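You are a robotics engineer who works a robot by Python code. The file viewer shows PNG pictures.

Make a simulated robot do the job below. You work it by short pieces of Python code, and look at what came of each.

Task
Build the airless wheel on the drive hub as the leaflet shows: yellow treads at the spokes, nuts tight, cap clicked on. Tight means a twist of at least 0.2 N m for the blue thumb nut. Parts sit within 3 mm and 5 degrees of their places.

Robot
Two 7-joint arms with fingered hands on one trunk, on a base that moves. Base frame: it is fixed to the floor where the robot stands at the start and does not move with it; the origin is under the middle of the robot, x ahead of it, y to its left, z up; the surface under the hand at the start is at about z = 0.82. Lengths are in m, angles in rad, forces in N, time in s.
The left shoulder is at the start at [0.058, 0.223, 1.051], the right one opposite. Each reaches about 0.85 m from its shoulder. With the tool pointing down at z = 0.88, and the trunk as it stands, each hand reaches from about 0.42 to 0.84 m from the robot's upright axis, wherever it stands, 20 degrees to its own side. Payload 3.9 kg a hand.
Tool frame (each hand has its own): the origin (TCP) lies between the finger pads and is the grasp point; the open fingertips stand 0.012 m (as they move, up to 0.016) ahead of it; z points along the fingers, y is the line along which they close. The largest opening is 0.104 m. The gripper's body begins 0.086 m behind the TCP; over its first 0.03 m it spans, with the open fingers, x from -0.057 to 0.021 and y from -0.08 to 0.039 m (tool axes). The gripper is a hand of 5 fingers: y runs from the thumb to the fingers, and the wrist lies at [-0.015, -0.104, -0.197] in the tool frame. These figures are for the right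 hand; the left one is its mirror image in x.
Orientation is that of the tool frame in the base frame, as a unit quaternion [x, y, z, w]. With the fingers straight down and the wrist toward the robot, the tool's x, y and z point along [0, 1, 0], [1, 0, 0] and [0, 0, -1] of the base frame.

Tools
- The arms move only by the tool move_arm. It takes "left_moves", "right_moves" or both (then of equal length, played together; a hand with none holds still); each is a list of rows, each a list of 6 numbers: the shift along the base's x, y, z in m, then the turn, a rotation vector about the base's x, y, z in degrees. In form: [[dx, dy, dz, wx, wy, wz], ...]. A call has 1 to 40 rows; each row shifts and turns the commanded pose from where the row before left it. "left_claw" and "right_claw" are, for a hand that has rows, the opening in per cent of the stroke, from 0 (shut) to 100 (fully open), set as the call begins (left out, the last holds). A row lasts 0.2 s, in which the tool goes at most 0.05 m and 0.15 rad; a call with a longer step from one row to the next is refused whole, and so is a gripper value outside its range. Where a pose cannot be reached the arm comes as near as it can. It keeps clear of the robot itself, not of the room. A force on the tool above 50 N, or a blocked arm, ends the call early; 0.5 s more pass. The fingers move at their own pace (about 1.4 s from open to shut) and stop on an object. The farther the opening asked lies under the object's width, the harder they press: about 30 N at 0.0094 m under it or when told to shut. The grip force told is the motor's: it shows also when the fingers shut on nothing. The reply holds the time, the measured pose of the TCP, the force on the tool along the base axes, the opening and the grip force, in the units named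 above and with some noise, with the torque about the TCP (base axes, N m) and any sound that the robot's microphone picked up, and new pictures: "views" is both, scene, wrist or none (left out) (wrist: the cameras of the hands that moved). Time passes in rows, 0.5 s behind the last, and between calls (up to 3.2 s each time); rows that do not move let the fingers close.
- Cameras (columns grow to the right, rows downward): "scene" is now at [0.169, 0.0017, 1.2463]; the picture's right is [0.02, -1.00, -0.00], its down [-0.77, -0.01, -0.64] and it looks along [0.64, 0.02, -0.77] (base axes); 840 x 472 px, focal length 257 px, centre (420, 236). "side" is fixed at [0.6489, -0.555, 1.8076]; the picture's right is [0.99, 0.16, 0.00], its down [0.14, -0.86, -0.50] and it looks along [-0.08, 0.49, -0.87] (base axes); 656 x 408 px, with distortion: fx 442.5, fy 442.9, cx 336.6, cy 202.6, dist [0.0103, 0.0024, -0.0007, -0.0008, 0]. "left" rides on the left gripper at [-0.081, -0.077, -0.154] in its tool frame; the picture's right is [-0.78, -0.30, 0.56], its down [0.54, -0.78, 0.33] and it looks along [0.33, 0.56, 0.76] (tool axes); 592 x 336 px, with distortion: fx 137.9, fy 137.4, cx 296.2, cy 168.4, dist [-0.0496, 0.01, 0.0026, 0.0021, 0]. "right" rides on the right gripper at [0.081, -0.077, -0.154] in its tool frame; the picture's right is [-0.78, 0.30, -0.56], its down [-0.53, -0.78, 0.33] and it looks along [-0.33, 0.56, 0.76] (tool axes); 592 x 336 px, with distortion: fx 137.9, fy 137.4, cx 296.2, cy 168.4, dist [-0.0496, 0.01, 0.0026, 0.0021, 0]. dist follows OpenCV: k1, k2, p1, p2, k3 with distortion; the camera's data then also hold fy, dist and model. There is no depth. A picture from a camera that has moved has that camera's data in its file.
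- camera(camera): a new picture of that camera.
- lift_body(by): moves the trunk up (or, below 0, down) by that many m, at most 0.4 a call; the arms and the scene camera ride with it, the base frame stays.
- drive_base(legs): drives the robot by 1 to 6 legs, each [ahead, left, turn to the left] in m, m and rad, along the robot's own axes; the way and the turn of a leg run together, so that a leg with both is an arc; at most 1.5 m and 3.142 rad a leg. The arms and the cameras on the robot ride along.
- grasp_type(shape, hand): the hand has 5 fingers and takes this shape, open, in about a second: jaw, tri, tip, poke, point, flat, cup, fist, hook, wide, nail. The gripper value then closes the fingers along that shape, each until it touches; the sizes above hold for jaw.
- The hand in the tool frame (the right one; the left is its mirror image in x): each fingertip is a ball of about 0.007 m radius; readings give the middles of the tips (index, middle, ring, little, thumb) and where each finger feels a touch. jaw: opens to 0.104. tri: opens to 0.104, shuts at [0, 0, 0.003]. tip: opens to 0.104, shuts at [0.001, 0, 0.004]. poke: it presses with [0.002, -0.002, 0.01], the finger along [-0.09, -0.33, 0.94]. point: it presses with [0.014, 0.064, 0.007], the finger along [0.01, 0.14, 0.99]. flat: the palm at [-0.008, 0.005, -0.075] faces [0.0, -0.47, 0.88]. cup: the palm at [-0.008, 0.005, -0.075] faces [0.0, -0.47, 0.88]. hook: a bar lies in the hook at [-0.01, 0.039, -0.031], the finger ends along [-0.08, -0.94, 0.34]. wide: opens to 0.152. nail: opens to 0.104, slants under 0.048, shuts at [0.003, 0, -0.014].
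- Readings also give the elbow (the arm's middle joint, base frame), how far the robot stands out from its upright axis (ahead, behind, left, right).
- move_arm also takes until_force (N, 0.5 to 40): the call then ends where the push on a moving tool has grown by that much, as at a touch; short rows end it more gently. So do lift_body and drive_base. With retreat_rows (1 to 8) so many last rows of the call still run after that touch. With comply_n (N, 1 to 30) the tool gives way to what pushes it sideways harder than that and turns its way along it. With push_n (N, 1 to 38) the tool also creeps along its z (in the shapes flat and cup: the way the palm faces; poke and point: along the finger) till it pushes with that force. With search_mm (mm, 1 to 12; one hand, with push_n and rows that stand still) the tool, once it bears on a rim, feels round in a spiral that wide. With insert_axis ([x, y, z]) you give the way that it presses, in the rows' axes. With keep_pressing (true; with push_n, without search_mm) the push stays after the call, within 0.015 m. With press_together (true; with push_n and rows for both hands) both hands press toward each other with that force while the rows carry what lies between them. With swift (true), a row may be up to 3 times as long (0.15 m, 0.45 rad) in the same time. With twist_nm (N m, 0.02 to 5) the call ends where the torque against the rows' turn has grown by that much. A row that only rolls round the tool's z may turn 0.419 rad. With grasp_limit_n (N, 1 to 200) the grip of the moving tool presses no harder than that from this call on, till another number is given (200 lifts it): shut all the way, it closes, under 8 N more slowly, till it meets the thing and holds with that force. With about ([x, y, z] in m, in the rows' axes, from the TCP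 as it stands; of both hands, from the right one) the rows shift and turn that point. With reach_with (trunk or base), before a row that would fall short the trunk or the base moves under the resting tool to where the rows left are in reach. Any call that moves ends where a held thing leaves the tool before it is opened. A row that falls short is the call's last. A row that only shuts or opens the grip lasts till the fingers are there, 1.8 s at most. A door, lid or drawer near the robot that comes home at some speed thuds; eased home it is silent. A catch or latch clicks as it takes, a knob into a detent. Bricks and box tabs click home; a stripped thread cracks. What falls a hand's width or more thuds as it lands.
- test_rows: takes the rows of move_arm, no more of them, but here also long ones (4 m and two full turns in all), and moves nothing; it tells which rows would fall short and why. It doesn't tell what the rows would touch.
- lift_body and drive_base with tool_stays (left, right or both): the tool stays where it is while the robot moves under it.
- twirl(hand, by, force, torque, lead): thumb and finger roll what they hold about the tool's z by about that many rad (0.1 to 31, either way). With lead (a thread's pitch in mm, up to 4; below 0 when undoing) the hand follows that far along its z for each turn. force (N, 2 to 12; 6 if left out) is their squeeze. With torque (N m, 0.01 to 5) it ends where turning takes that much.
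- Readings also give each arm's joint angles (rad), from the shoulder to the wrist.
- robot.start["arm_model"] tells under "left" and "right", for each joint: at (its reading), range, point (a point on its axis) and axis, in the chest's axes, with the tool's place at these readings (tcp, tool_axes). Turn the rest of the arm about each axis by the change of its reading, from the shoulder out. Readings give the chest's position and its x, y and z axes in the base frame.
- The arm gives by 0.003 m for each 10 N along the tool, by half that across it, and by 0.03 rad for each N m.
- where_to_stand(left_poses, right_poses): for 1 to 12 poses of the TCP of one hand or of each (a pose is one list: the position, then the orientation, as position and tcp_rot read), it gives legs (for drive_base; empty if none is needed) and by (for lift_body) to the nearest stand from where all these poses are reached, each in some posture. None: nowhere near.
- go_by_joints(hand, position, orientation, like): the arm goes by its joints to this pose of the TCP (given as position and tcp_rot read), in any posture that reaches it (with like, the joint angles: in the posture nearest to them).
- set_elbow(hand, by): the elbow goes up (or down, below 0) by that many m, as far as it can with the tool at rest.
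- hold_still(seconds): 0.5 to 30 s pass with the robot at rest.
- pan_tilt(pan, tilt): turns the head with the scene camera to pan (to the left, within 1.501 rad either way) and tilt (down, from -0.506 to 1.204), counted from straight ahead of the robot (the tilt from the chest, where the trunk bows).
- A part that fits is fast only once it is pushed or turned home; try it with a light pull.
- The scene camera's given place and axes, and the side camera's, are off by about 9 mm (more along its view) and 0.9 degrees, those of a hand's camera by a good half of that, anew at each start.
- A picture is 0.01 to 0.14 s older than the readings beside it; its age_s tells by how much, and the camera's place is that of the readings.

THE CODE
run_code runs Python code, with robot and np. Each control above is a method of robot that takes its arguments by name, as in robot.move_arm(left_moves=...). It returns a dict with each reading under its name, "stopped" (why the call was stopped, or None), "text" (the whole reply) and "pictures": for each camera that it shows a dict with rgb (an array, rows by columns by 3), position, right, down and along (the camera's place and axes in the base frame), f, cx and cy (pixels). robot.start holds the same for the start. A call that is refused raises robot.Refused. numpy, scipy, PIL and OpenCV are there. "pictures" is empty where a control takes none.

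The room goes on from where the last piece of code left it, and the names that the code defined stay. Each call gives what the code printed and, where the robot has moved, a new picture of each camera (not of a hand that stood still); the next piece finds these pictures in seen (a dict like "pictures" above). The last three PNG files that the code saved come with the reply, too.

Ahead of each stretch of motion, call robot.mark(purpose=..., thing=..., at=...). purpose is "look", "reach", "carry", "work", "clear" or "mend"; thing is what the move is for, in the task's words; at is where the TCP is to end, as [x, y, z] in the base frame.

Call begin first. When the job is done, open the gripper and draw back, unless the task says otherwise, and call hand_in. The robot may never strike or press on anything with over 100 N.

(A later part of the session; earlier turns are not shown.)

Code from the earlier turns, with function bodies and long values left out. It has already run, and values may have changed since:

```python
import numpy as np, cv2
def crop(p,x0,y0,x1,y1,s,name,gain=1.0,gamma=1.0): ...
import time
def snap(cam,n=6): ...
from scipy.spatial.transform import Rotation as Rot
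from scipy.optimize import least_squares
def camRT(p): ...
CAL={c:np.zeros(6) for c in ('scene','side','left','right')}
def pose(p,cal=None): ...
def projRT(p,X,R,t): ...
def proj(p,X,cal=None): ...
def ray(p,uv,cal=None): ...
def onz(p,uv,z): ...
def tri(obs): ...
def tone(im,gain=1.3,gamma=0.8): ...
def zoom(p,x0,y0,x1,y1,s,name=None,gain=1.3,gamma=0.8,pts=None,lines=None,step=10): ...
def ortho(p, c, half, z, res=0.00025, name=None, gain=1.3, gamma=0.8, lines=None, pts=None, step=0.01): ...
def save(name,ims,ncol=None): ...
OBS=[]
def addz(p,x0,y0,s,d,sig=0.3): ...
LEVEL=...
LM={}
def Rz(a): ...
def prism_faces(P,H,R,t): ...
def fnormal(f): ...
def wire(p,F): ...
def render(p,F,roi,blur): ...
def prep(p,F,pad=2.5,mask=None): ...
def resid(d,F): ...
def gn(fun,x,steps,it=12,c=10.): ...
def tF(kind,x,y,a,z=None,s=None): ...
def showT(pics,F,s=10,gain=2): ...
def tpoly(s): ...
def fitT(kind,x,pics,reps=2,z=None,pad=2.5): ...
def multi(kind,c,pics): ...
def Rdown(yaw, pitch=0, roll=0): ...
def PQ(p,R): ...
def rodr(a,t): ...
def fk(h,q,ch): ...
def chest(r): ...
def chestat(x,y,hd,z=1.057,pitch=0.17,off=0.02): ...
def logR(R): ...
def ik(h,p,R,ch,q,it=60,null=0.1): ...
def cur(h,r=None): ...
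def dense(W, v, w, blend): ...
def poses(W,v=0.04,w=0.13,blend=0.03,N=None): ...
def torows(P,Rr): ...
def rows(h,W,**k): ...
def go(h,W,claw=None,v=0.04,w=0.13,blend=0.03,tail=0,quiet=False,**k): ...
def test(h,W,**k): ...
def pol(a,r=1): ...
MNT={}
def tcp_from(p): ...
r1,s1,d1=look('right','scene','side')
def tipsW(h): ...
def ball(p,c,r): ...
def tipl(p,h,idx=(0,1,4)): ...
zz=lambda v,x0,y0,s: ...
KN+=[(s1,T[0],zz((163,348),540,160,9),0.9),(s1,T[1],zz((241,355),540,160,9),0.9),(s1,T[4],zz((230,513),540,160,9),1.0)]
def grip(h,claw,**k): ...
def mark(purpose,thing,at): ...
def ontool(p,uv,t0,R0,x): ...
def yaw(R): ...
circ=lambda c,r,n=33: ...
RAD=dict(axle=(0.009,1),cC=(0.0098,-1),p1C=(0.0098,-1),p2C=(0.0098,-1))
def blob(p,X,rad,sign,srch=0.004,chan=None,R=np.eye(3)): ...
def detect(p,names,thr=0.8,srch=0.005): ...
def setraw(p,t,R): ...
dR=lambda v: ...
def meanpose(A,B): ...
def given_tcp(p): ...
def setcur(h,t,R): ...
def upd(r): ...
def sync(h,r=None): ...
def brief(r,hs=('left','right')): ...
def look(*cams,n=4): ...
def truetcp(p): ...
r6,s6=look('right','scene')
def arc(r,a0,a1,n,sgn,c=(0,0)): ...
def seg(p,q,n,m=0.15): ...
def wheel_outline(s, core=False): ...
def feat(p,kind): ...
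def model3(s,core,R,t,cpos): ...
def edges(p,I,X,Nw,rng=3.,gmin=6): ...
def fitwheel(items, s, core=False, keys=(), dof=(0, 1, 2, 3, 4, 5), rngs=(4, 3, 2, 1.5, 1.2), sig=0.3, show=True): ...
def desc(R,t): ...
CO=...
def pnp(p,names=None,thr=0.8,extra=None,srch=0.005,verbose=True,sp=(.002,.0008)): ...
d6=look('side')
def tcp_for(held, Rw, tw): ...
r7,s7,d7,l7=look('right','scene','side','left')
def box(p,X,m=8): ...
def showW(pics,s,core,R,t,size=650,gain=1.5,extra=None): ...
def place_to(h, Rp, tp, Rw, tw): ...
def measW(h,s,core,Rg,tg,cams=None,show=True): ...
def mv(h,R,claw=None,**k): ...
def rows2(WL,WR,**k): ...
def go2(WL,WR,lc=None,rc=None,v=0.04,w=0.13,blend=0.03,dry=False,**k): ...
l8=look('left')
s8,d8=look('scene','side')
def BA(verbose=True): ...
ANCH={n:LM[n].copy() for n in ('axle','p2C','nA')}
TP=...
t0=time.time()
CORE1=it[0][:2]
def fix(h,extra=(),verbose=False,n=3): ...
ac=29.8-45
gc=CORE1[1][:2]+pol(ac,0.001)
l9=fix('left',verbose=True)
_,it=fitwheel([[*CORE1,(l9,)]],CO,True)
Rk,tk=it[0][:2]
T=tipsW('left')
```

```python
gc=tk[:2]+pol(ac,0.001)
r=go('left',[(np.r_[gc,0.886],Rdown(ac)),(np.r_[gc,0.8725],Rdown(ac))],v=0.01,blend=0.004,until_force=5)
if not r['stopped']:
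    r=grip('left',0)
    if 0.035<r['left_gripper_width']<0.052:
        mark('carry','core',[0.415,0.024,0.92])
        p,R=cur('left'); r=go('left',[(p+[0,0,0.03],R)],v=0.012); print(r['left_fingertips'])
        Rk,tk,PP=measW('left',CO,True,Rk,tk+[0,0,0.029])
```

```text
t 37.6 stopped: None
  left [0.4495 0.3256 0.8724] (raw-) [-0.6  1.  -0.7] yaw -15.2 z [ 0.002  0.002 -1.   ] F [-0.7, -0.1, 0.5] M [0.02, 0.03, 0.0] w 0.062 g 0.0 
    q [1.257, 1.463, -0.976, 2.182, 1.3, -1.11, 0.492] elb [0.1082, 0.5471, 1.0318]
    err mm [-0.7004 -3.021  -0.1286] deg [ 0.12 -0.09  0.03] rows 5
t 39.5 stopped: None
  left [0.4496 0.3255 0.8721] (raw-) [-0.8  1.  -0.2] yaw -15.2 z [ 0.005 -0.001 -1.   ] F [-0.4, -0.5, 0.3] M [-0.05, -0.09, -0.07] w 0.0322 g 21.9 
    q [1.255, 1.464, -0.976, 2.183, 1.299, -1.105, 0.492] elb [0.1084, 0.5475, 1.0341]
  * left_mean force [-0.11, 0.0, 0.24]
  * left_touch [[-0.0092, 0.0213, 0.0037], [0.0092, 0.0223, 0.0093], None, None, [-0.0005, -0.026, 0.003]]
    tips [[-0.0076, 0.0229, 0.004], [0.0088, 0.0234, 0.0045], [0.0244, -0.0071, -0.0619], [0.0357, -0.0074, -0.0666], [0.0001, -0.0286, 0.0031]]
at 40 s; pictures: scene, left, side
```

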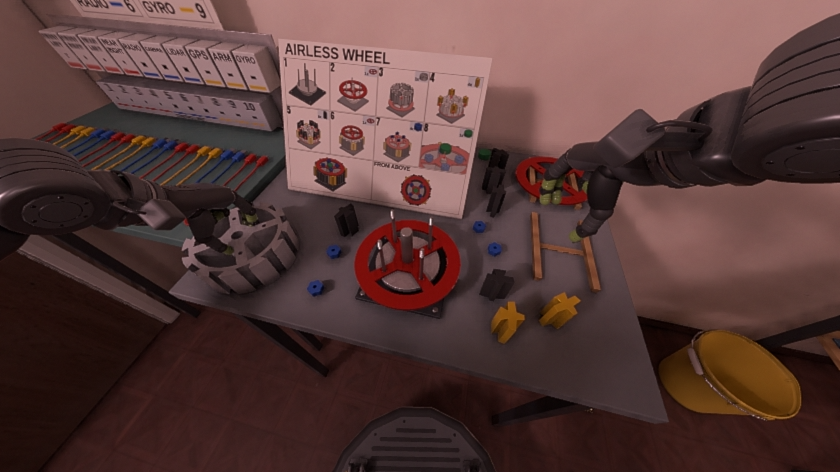

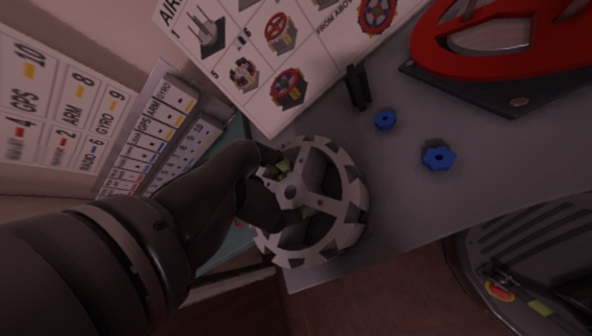

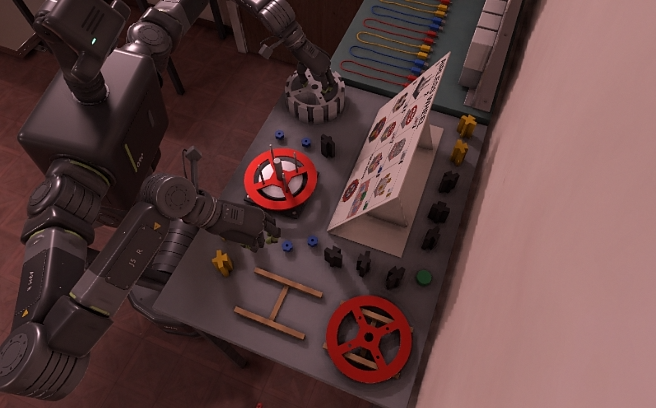

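```python
l10=fix('left',verbose=True); s10,d10=look('scene','side'); pnp(s10,verbose=False); pnp(d10,verbose=False)
_,it=fitwheel([[*CORE1,(l10,s10,d10)]],CO,True); print(desc(*it[0][:2])); Rk,tk=it[0][:2]
t,R=cur('left'); print(t, R.T@(tk-t))
save('a.png',[zoom(l9,255,145,335,235,8,gain=2.5),zoom(l10,255,145,335,235,8,gain=2.5,lines=tipl(l10,'left')),zoom(s10,195,195,275,275,8,gain=2.5,lines=tipl(s10,'left')),zoom(d10,285,55,345,115,10,gain=2.5,lines=tipl(d10,'left'))],2)
```

```text
pnp left {'sNL': 0.06, 'nA': 0.19, 'nB': 0.07} [-0.5 -0.1 -0.1 -3.4  1.2  0.5]
edges 805 med px 0.12 {}
[0.4496 0.3288 0.881 ] yaw 31.24 tilt [-0.17  0.02]
[0.4507 0.3289 0.8732] [-0.0003 -0.0011 -0.0078]
at 40 s; pictures: a.png
```

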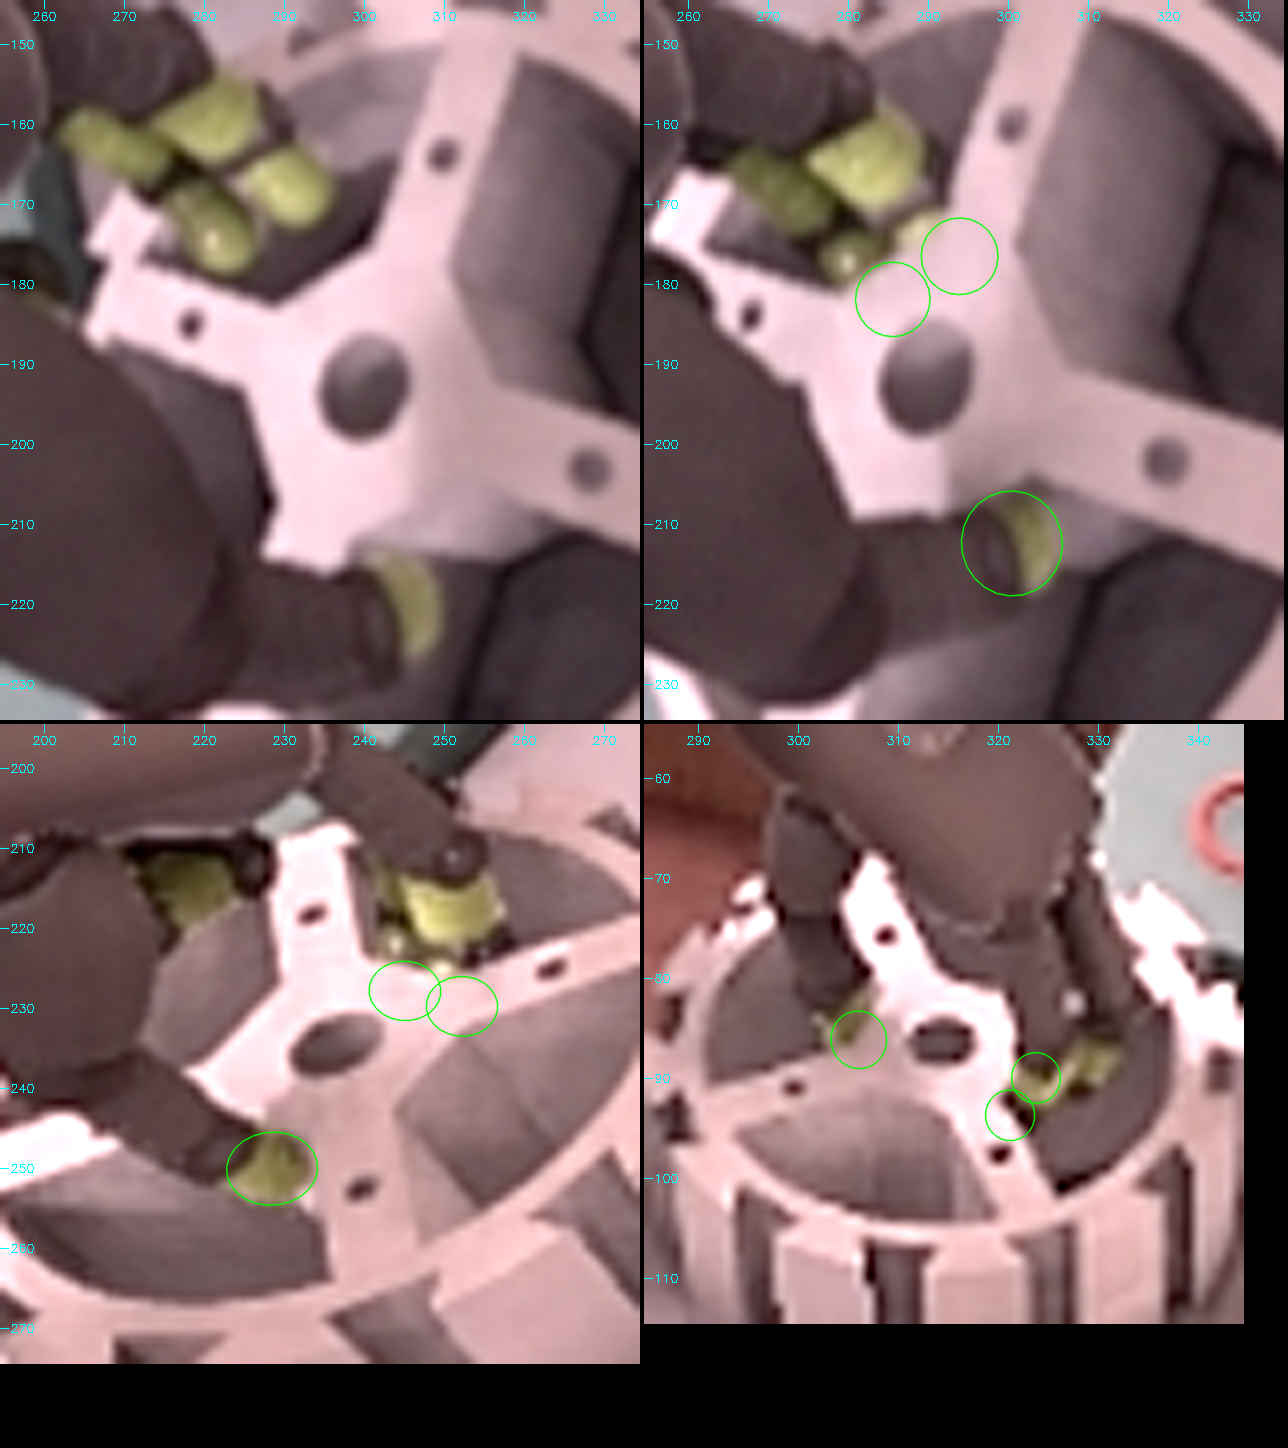

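```python
mark('carry','core',[0.415,0.024,0.92])
p,R=cur('left'); r=go('left',[(p+[0,0,0.03],R)],v=0.01); print(r['left_fingertips'])
Rk,tk,PP=measW('left',CO,True,Rk,tk+[0,0,0.029]); t,R=truetcp(PP[0]); print(t,R.T@(tk-t))
```

```text
t 40.9 stopped: None
  left [0.4499 0.3263 0.9012] (raw-) [-0.9  0.1 -0.5] yaw -15.1 z [ 0.001  0.002 -1.   ] F [-0.1, 0.1, -3.5] M [0.01, -0.03, -0.02] w 0.0299 g 30.0 
    q [1.311, 1.449, -0.923, 2.171, 1.367, -1.197, 0.471] elb [0.116, 0.5475, 1.0335]
  * left_touch [[-0.0099, 0.0217, 0.0051], [0.0091, 0.0217, 0.0101], None, None, [-0.0016, -0.0253, 0.0033]]
    err mm [-0.8416 -2.538  -2.0108] deg [0.14 0.22 0.01] rows 5
[[-0.0076, 0.0229, 0.004], [0.0088, 0.0234, 0.0045], [0.0249, -0.0056, -0.0649], [0.0355, -0.0053, -0.0699], [0.0001, -0.0286, 0.0031]]
   left [0.4494 0.3289 0.9099] yaw 31.87 tilt [ 0.71 -0.54]
   scene [0.4498 0.3296 0.9091] yaw 31.90 tilt [ 0.79 -0.55]
   side [0.4485 0.3317 0.9069] yaw 31.86 tilt [ 0.66 -0.78]
   all [0.4493 0.3289 0.9099] yaw 31.88 tilt [ 0.77 -0.48]
[0.4506 0.3291 0.9022] [-0.0006 -0.0013 -0.0077]
at 41 s; pictures: scene, left, side, a.png
```

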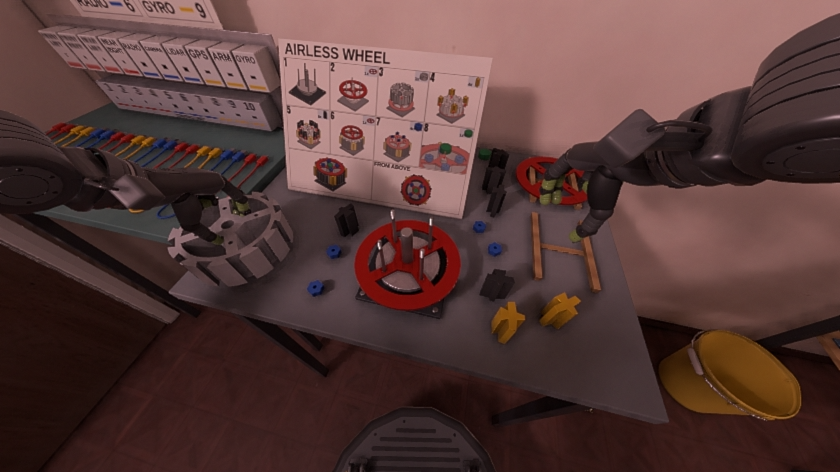

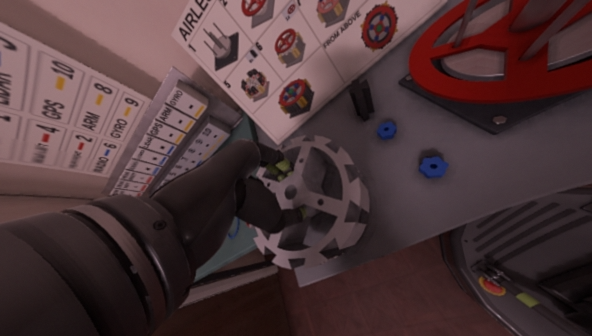

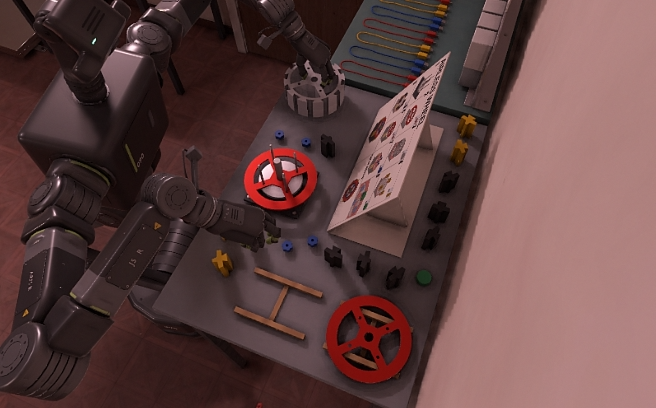

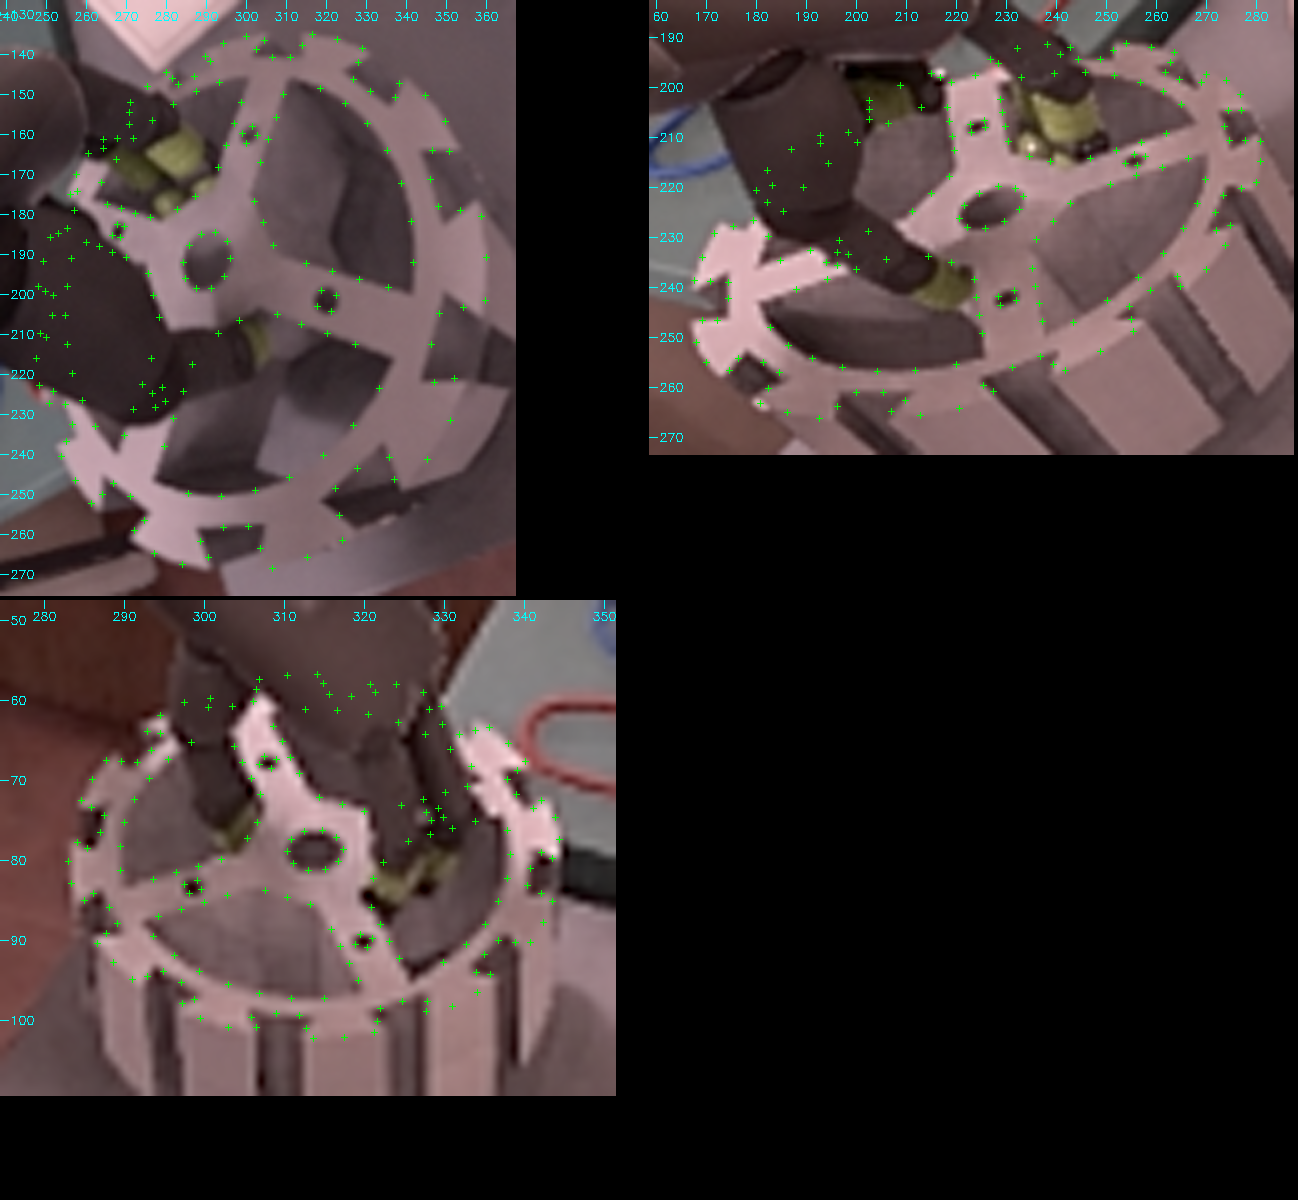

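```python
HUB=np.array([0.4153,0.0237]); HA=32.3
setcur('left',t,R); held=(R.T@Rk,R.T@(tk-t))
A=tcp_for(held,Rz(HA-90),np.r_[HUB,1.028]); B=tcp_for(held,Rz(HA-90),np.r_[HUB,1.017])
W=[(np.r_[t[0],t[1]-0.01,0.97],Rz(-10)@R),(np.r_[0.435,0.2,1.022],Rz(-50)@R),A,B]
tt=test('left',W+[tcp_for(held,Rz(HA-90),np.r_[HUB,0.927])])
if 'every row' in tt['text']:
    r=go('left',W,v=0.035,blend=0.025)
    Rk,tk,PP=measW('left',CO,True,Rz(HA-90),np.r_[HUB,1.017],cams=('left','scene','side','right'))
    print('bottom',tk-Rk[:,2]*0.061)
```

```text
every row is in reach
left fingertips at the last pose, as now bent (base frame): [[0.4, 0.0, 0.915], [0.416, -0.006, 0.915], [0.44, 0.019, 0.984], [0.45, 0.017, 0.989], [0.421, 0.047, 0.915]]
t 45.0 stopped: None
  left [0.4134 0.0208 1.0097] (raw-) [ 2.  -0.7 -0.4] yaw -104.5 z [-0.011 -0.018 -1.   ] F [-0.4, -0.4, -3.2] M [-0.05, -0.01, 0.01] w 0.0299 g 29.9 
    q [1.641, 0.449, -0.915, 1.737, 1.918, -1.6, -0.45] elb [0.3602, 0.3502, 1.0324]
  * left_touch [[-0.0101, 0.0216, 0.0062], [0.0102, 0.0209, 0.0105], None, None, [-0.0018, -0.0258, 0.0027]]
    err mm [-2.0962 -1.4623  0.4336] deg [-0.22  0.32  0.15] rows 15
   left [0.4141 0.0231 1.0173] yaw -57.07 tilt [-0.31  0.39]
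   scene [0.4151 0.023  1.0164] yaw -57.00 tilt [-0.48  0.32]
   side [0.4135 0.0246 1.0147] yaw -56.96 tilt [-0.41  0.27]
   right [0.4149 0.0236 1.0176] yaw -57.16 tilt [-0.3   0.12]
   all [0.4142 0.0231 1.0175] yaw -57.10 tilt [-0.36  0.72]
bottom [0.4146 0.0223 0.9565]
at 45 s; pictures: scene, left, side, a.png
```

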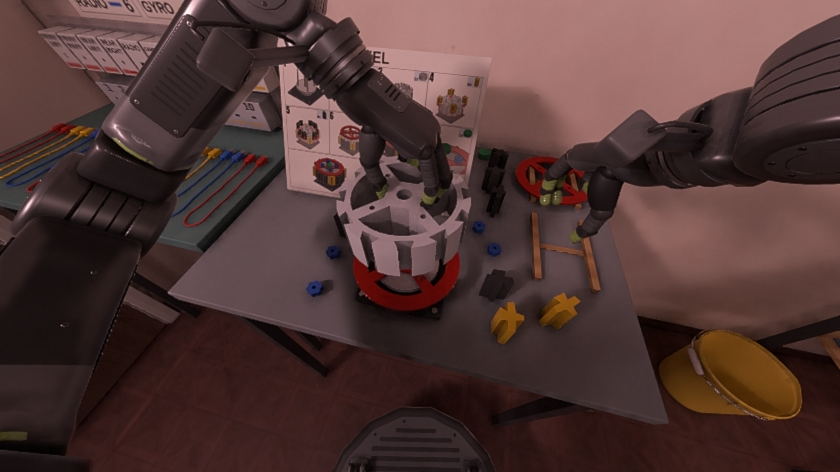

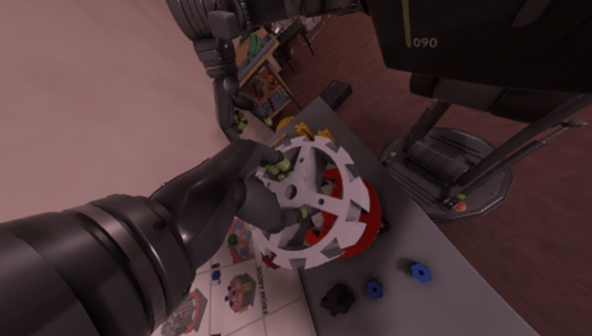

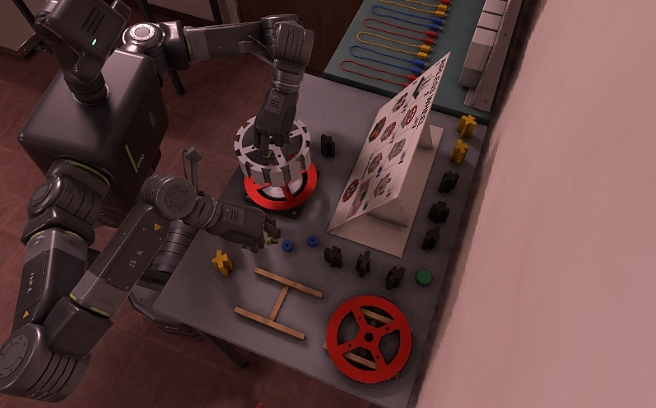

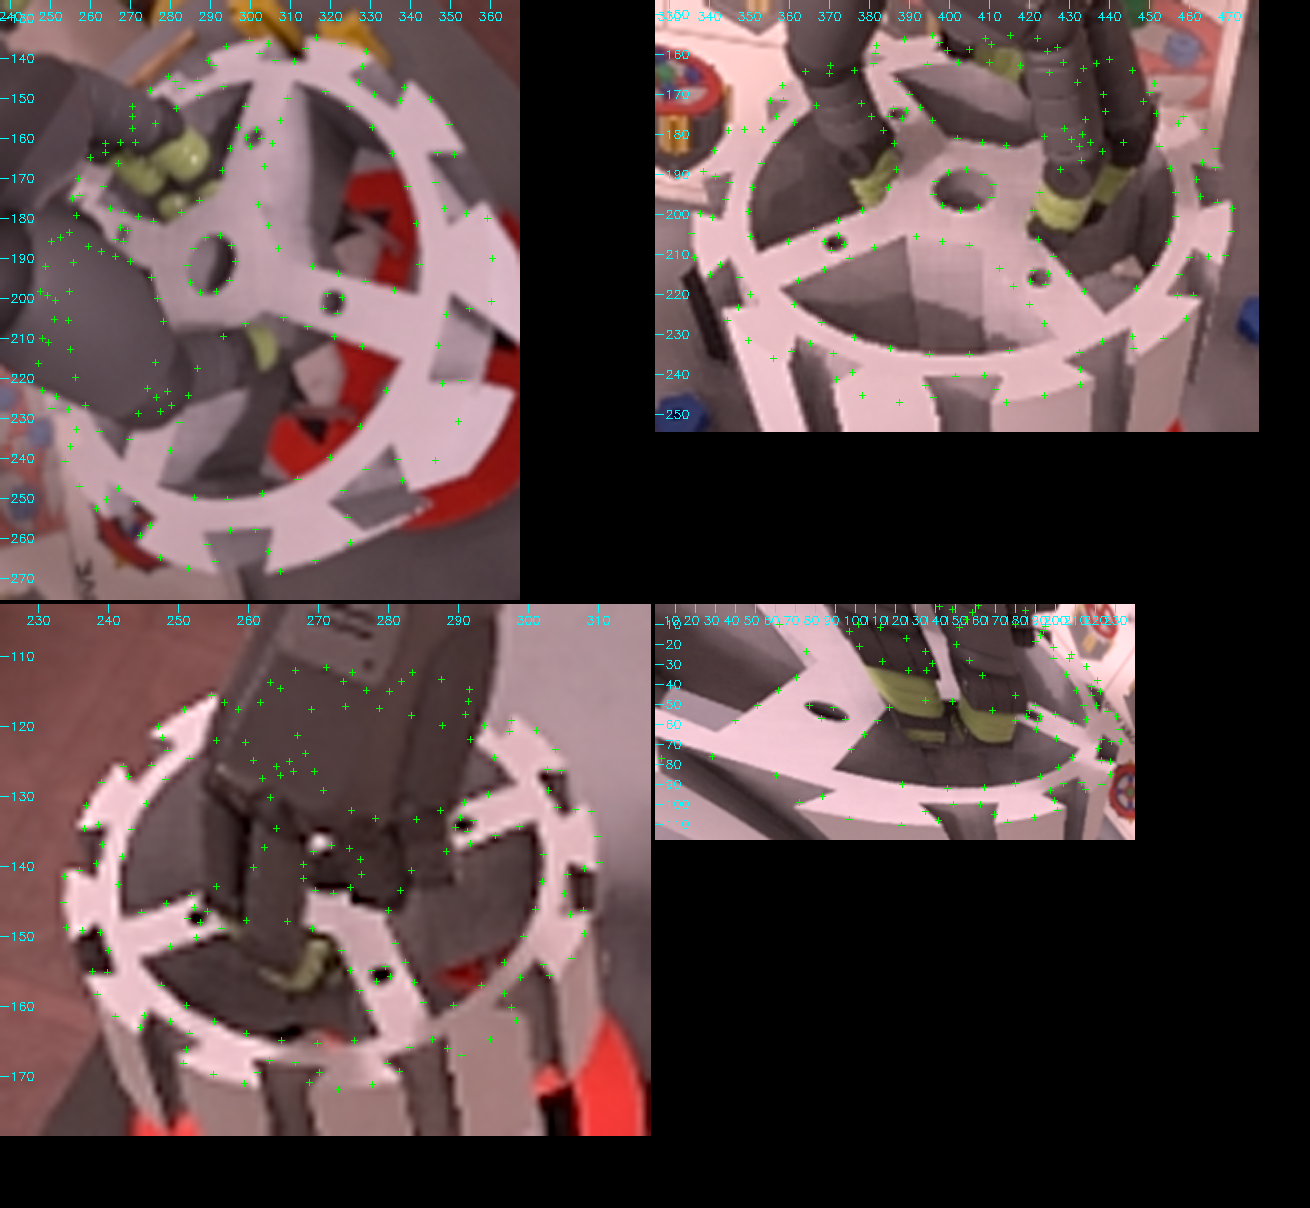

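```python
def Rof(yw,tx,ty): return Rot.from_rotvec(np.radians([-ty,tx,0])).as_matrix()@Rz(yw)
Rk=Rof(-57.05,-0.37,0.32); tk=np.array([0.4145,0.0232,1.0173])
mark('work','core',[0.415,0.024,0.92])
sync('left')
r=go('left',[place_to('left',Rk,tk,Rz(HA-90),np.r_[HUB,1.0115])],v=0.004,w=0.02,until_force=3)
Rk,tk,PP=measW('left',CO,True,Rz(HA-90),np.r_[HUB,1.0115],cams=('left','scene','side','right'),show=False)
print('bottom',tk-Rk[:,2]*0.061)
zoom(PP[3],0,0,260,220,4,'a.png',gain=2)
```

```text
t 46.1 stopped: None
  left [0.4141 0.0207 1.003 ] (raw-) [ 1.1 -0.5 -0.2] yaw -105.5 z [-0.013 -0.008 -1.   ] F [-0.3, 0.7, -4.0] M [-0.02, 0.01, 0.03] w 0.0299 g 29.7 
    q [1.634, 0.443, -0.922, 1.731, 1.916, -1.611, -0.469] elb [0.359, 0.3513, 1.0263]
  * left_touch [[-0.0098, 0.0218, 0.0059], [0.0096, 0.0216, 0.01], None, None, [-0.0008, -0.0261, 0.0035]]
    err mm [-0.0169 -0.6236 -0.9121] deg [ 0.25 -0.25 -0.41] rows 4
   left [0.4148 0.0236 1.0106] yaw -58.05 tilt [-0.29 -0.26]
   scene [0.4159 0.0237 1.0105] yaw -57.95 tilt [-0.36 -0.3 ]
   side [0.414  0.0256 1.0085] yaw -57.91 tilt [-0.41 -0.31]
   right [0.4153 0.024  1.0115] yaw -58.27 tilt [-0.3  -0.08]
   all [0.4149 0.0238 1.0114] yaw -58.04 tilt [-0.26  0.06]
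bottom [0.4152 0.0238 0.9504]
at 46 s; pictures: scene, left, side, a.png
```

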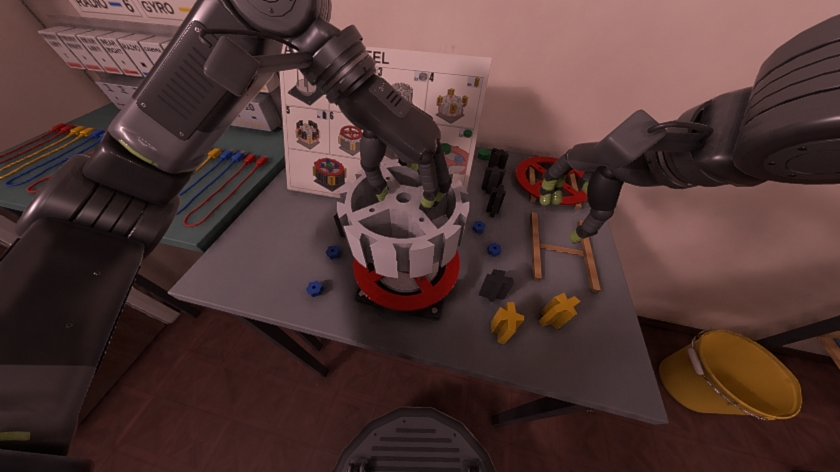

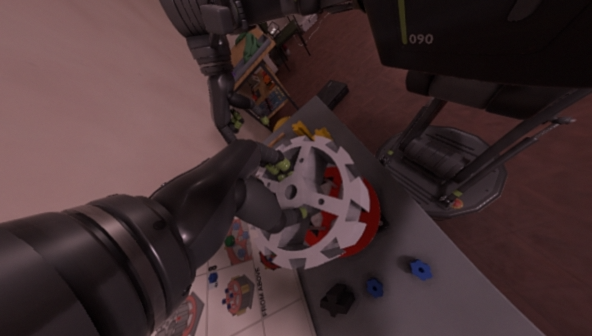

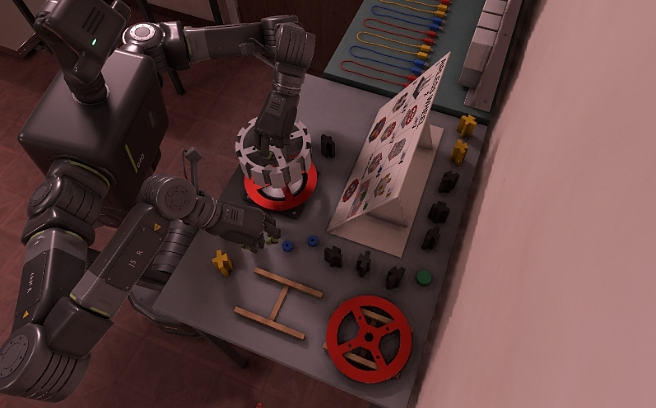

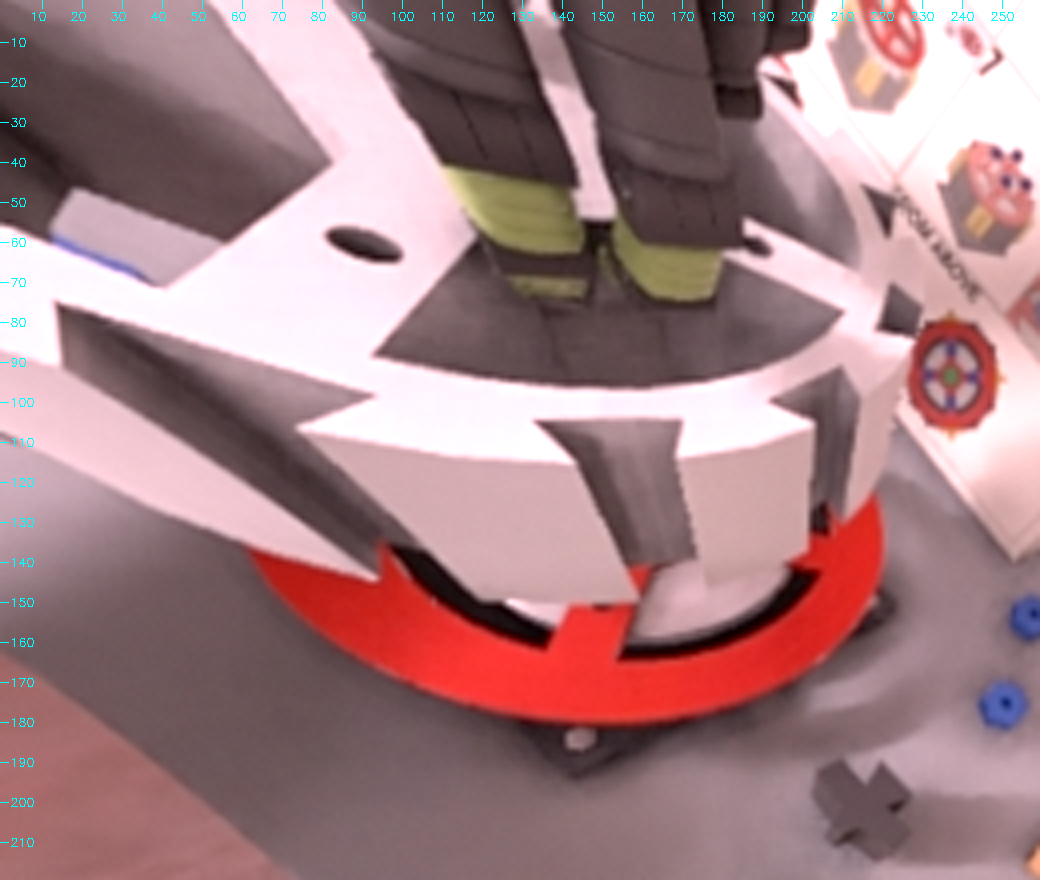

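```python
R_=[[0,0,-0.0015,0,0,0.1]]*2+[[0,0,-0.002,0,0,0]]*6+[[0,0,-0.004,0,0,0]]*15+[[0,0,-0.002,0,0,0]]*7
r=mv('left',R_,until_force=5); print(r['left_fingertips'])
zz_=cur('left')[0][2]+0.008
Rk,tk,PP=measW('left',CO,True,Rz(HA-90),np.r_[HUB,zz_],cams=('left','scene','side','right'))
```

```text
t 47.7 stopped: stopped in row 5 (left hand): the force on the tool changed by as much as was asked; the commanded pose now lies on the row's line, as far along as the tool got
  left [0.4131 0.0196 0.9993] (raw-) [ 1.4 -0.1 -0.7] yaw -105.1 z [-0.015 -0.009 -1.   ] F [0.5, 0.1, -1.7] M [-0.05, 0.0, 0.02] w 0.0306 g 30.2 
    q [1.623, 0.447, -0.925, 1.744, 1.908, -1.602, -0.461] elb [0.3608, 0.3495, 1.022]
  * left_touch [[-0.0098, 0.0216, 0.0059], [0.0088, 0.0208, 0.0101], None, None, [-0.001, -0.026, 0.0038]]
[[-0.009, 0.0231, 0.0041], [0.0096, 0.0225, 0.0044], [0.0249, -0.0056, -0.0649], [0.0355, -0.0053, -0.0699], [0.0001, -0.0286, 0.0031]]
   left [0.4132 0.0231 1.0073] yaw -57.41 tilt [-0.03  0.02]
   scene [0.4147 0.0233 1.0064] yaw -57.27 tilt [ 0.02 -0.16]
   side [0.413  0.0251 1.0045] yaw -57.28 tilt [-0.09 -0.09]
   right [0.4142 0.0237 1.0076] yaw -57.41 tilt [ 0.06 -0.24]
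   all [0.4136 0.0232 1.0076] yaw -57.28 tilt [0.06 0.2 ]
at 48 s; pictures: scene, left, side, a.png
```

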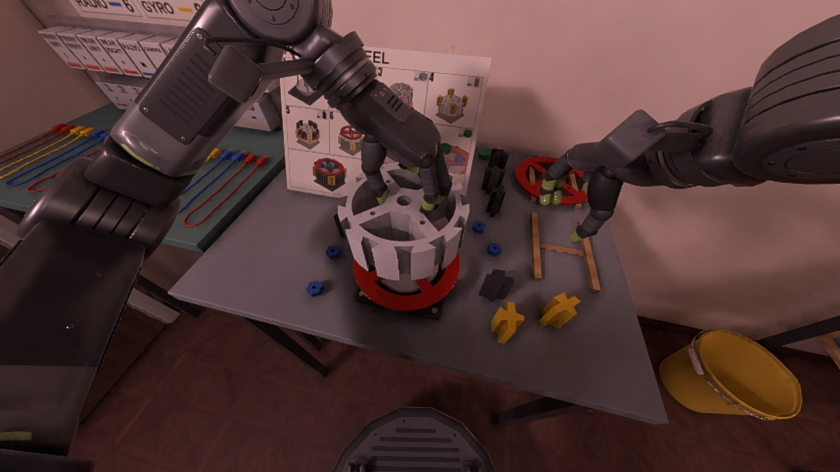

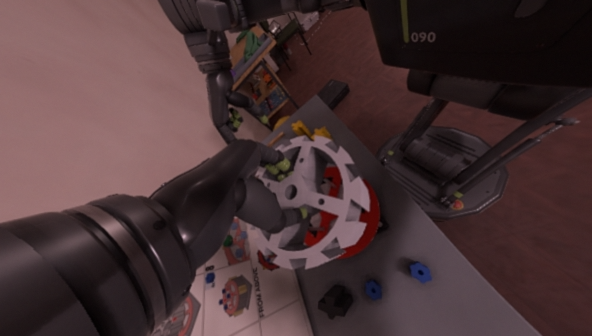

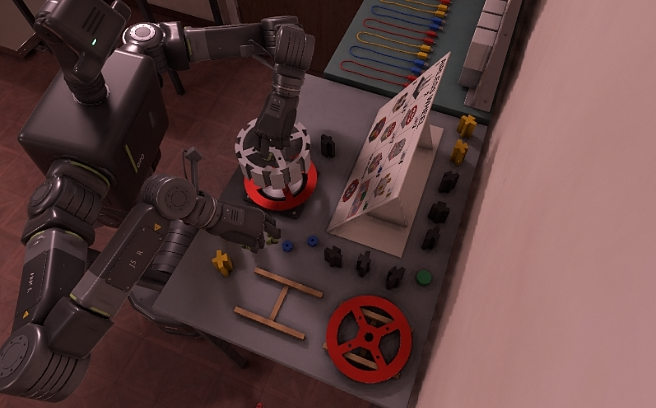

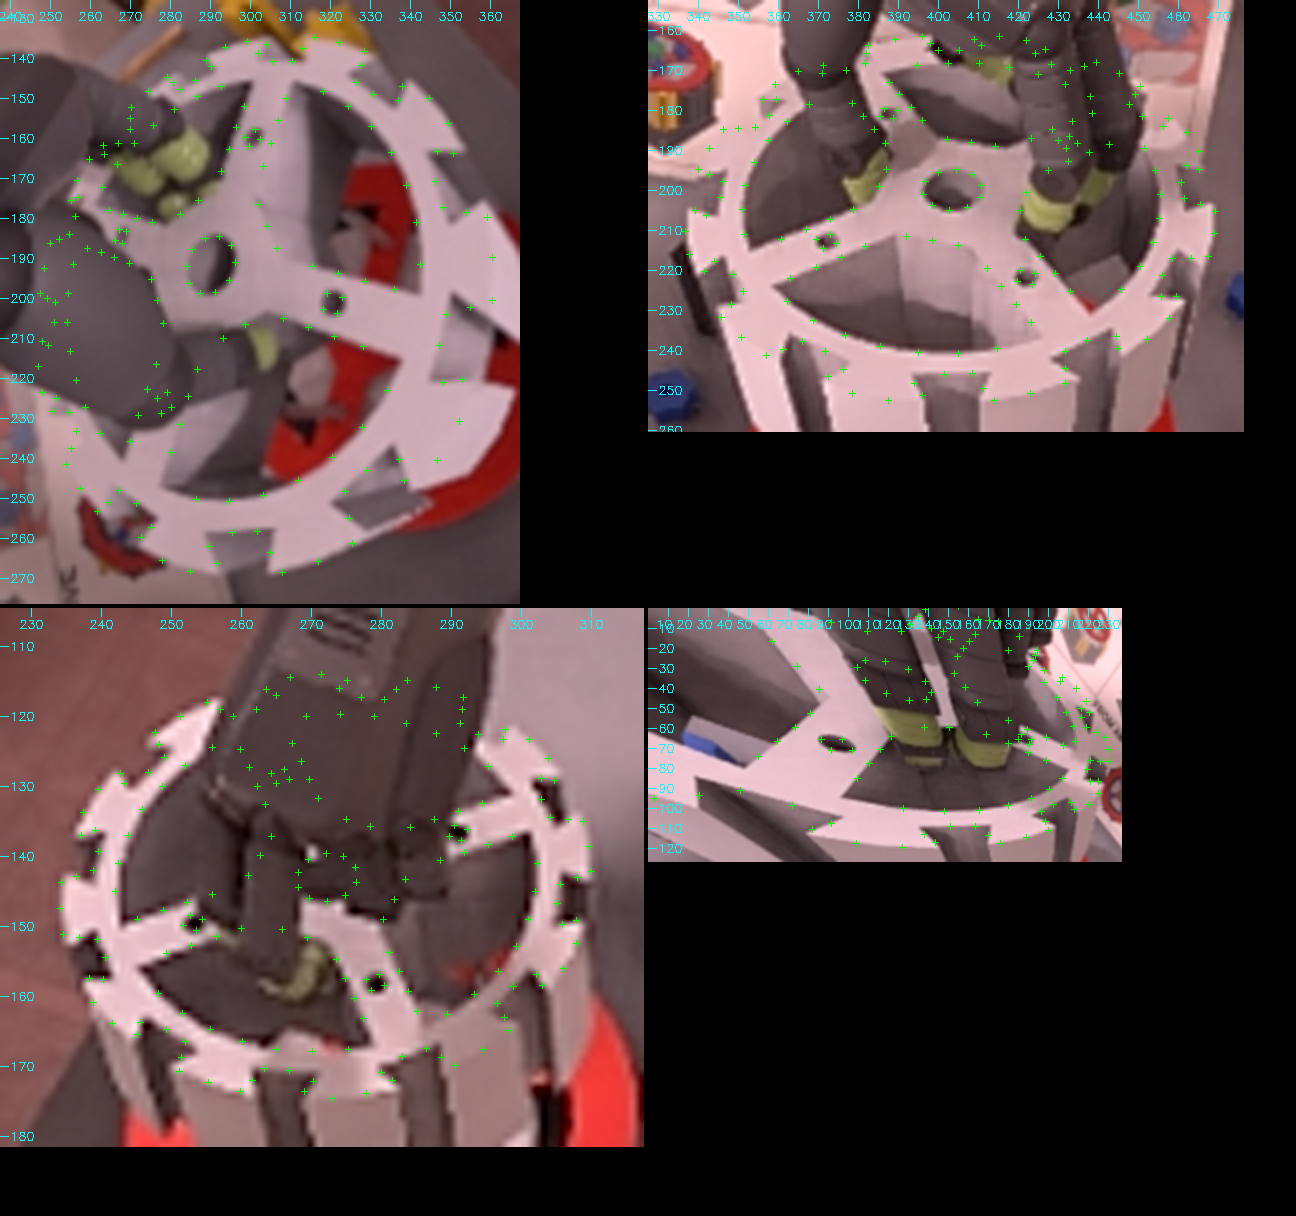

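```python
R_=[[0.0004,0.00012,0,0,0,-0.1]]*4+[[0]*6]*2
try:
    r=mv('left',R_,push_n=3,insert_axis=[0,0,-1])
except robot.Refused as e:
    print('refused',e); r=mv('left',R_,push_n=3)
zz_=cur('left')[0][2]+0.008
Rk,tk,PP=measW('left',CO,True,Rz(HA-90),np.r_[HUB,zz_],cams=('left','scene','side','right'),show=False)
```

```text
t 49.1 stopped: None
  left [0.4144 0.0204 0.9944] (raw-) [ 0.7 -0.3 -0.6] yaw -105.5 z [-0.016 -0.006 -1.   ] F [0.1, 0.3, -2.9] M [-0.02, 0.0, 0.03] w 0.0306 g 30.2 
    q [1.616, 0.447, -0.927, 1.738, 1.906, -1.604, -0.475] elb [0.3584, 0.3532, 1.0233]
  * left_mean force [0.02, -0.39, -3.56]
  * left_touch [[-0.0104, 0.0217, 0.0058], [0.0097, 0.0204, 0.0097], None, None, [-0.0015, -0.0259, 0.0033]]
   left [0.4146 0.0236 1.0025] yaw -57.60 tilt [-0.05 -0.15]
   scene [0.4157 0.0237 1.0028] yaw -57.64 tilt [-0.12 -0.1 ]
   side [0.414  0.0257 1.0006] yaw -57.49 tilt [-0.19 -0.31]
   right [0.4154 0.0242 1.0036] yaw -57.65 tilt [-0.05 -0.24]
   all [0.4148 0.0238 1.0036] yaw -57.55 tilt [-0.09  0.12]
at 49 s; pictures: scene, left, side
```

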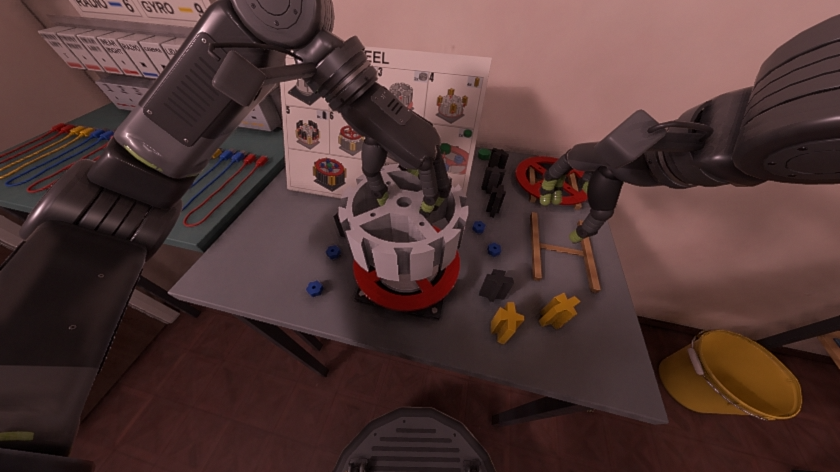

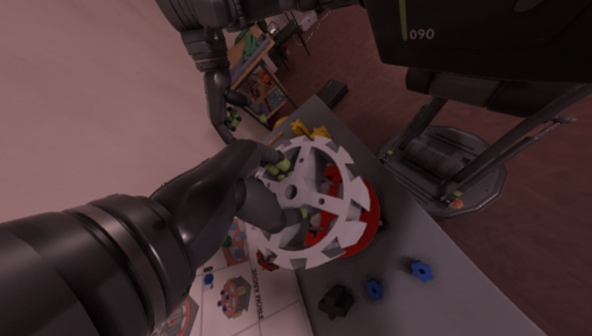

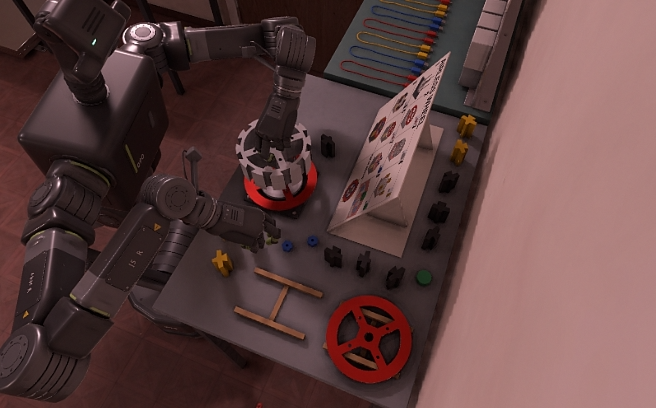

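```python
R_=[[0.0001,0,-0.002,0,0,0]]*3+[[0,0,-0.004,0,0,0]]*16+[[0,0,-0.002,0,0,0]]*5
r=mv('left',R_,until_force=7)
zz_=cur('left')[0][2]+0.008
Rk,tk,PP=measW('left',CO,True,Rz(HA-90),np.r_[HUB,zz_],cams=('left','scene','side','right'))
```

```text
t 54.7 stopped: stopped in row 24 (left hand): the force on the tool changed by as much as was asked; the commanded pose now lies on the row's line, as far along as the tool got
  left [0.4163 0.0186 0.9214] (raw-) [ 1.3  0.3 -0.5] yaw -105.7 z [-0.016 -0.021 -1.   ] F [4.5, -3.0, 2.2] M [-0.19, -0.03, 0.09] w 0.026 g 30.1 
    q [1.452, 0.492, -0.969, 1.817, 1.798, -1.511, -0.548] elb [0.348, 0.3623, 0.974]
  * left_touch [[-0.0105, 0.0202, 0.0074], [0.0062, 0.0204, 0.0109], None, None, [0.004, -0.0248, 0.0032]]
   left [0.4149 0.0237 0.9264] yaw -57.44 tilt [-0.05  0.22]
   scene [0.4157 0.0239 0.9253] yaw -57.54 tilt [-0.08 -0.09]
   side [0.4149 0.0252 0.9237] yaw -56.68 tilt [-0.18 -0.13]
   right [0.4152 0.0242 0.9263] yaw -57.43 tilt [0.04 0.02]
   all [0.415  0.0239 0.9265] yaw -57.39 tilt [0.11 0.04]
at 55 s; pictures: scene, left, side, a.png
```

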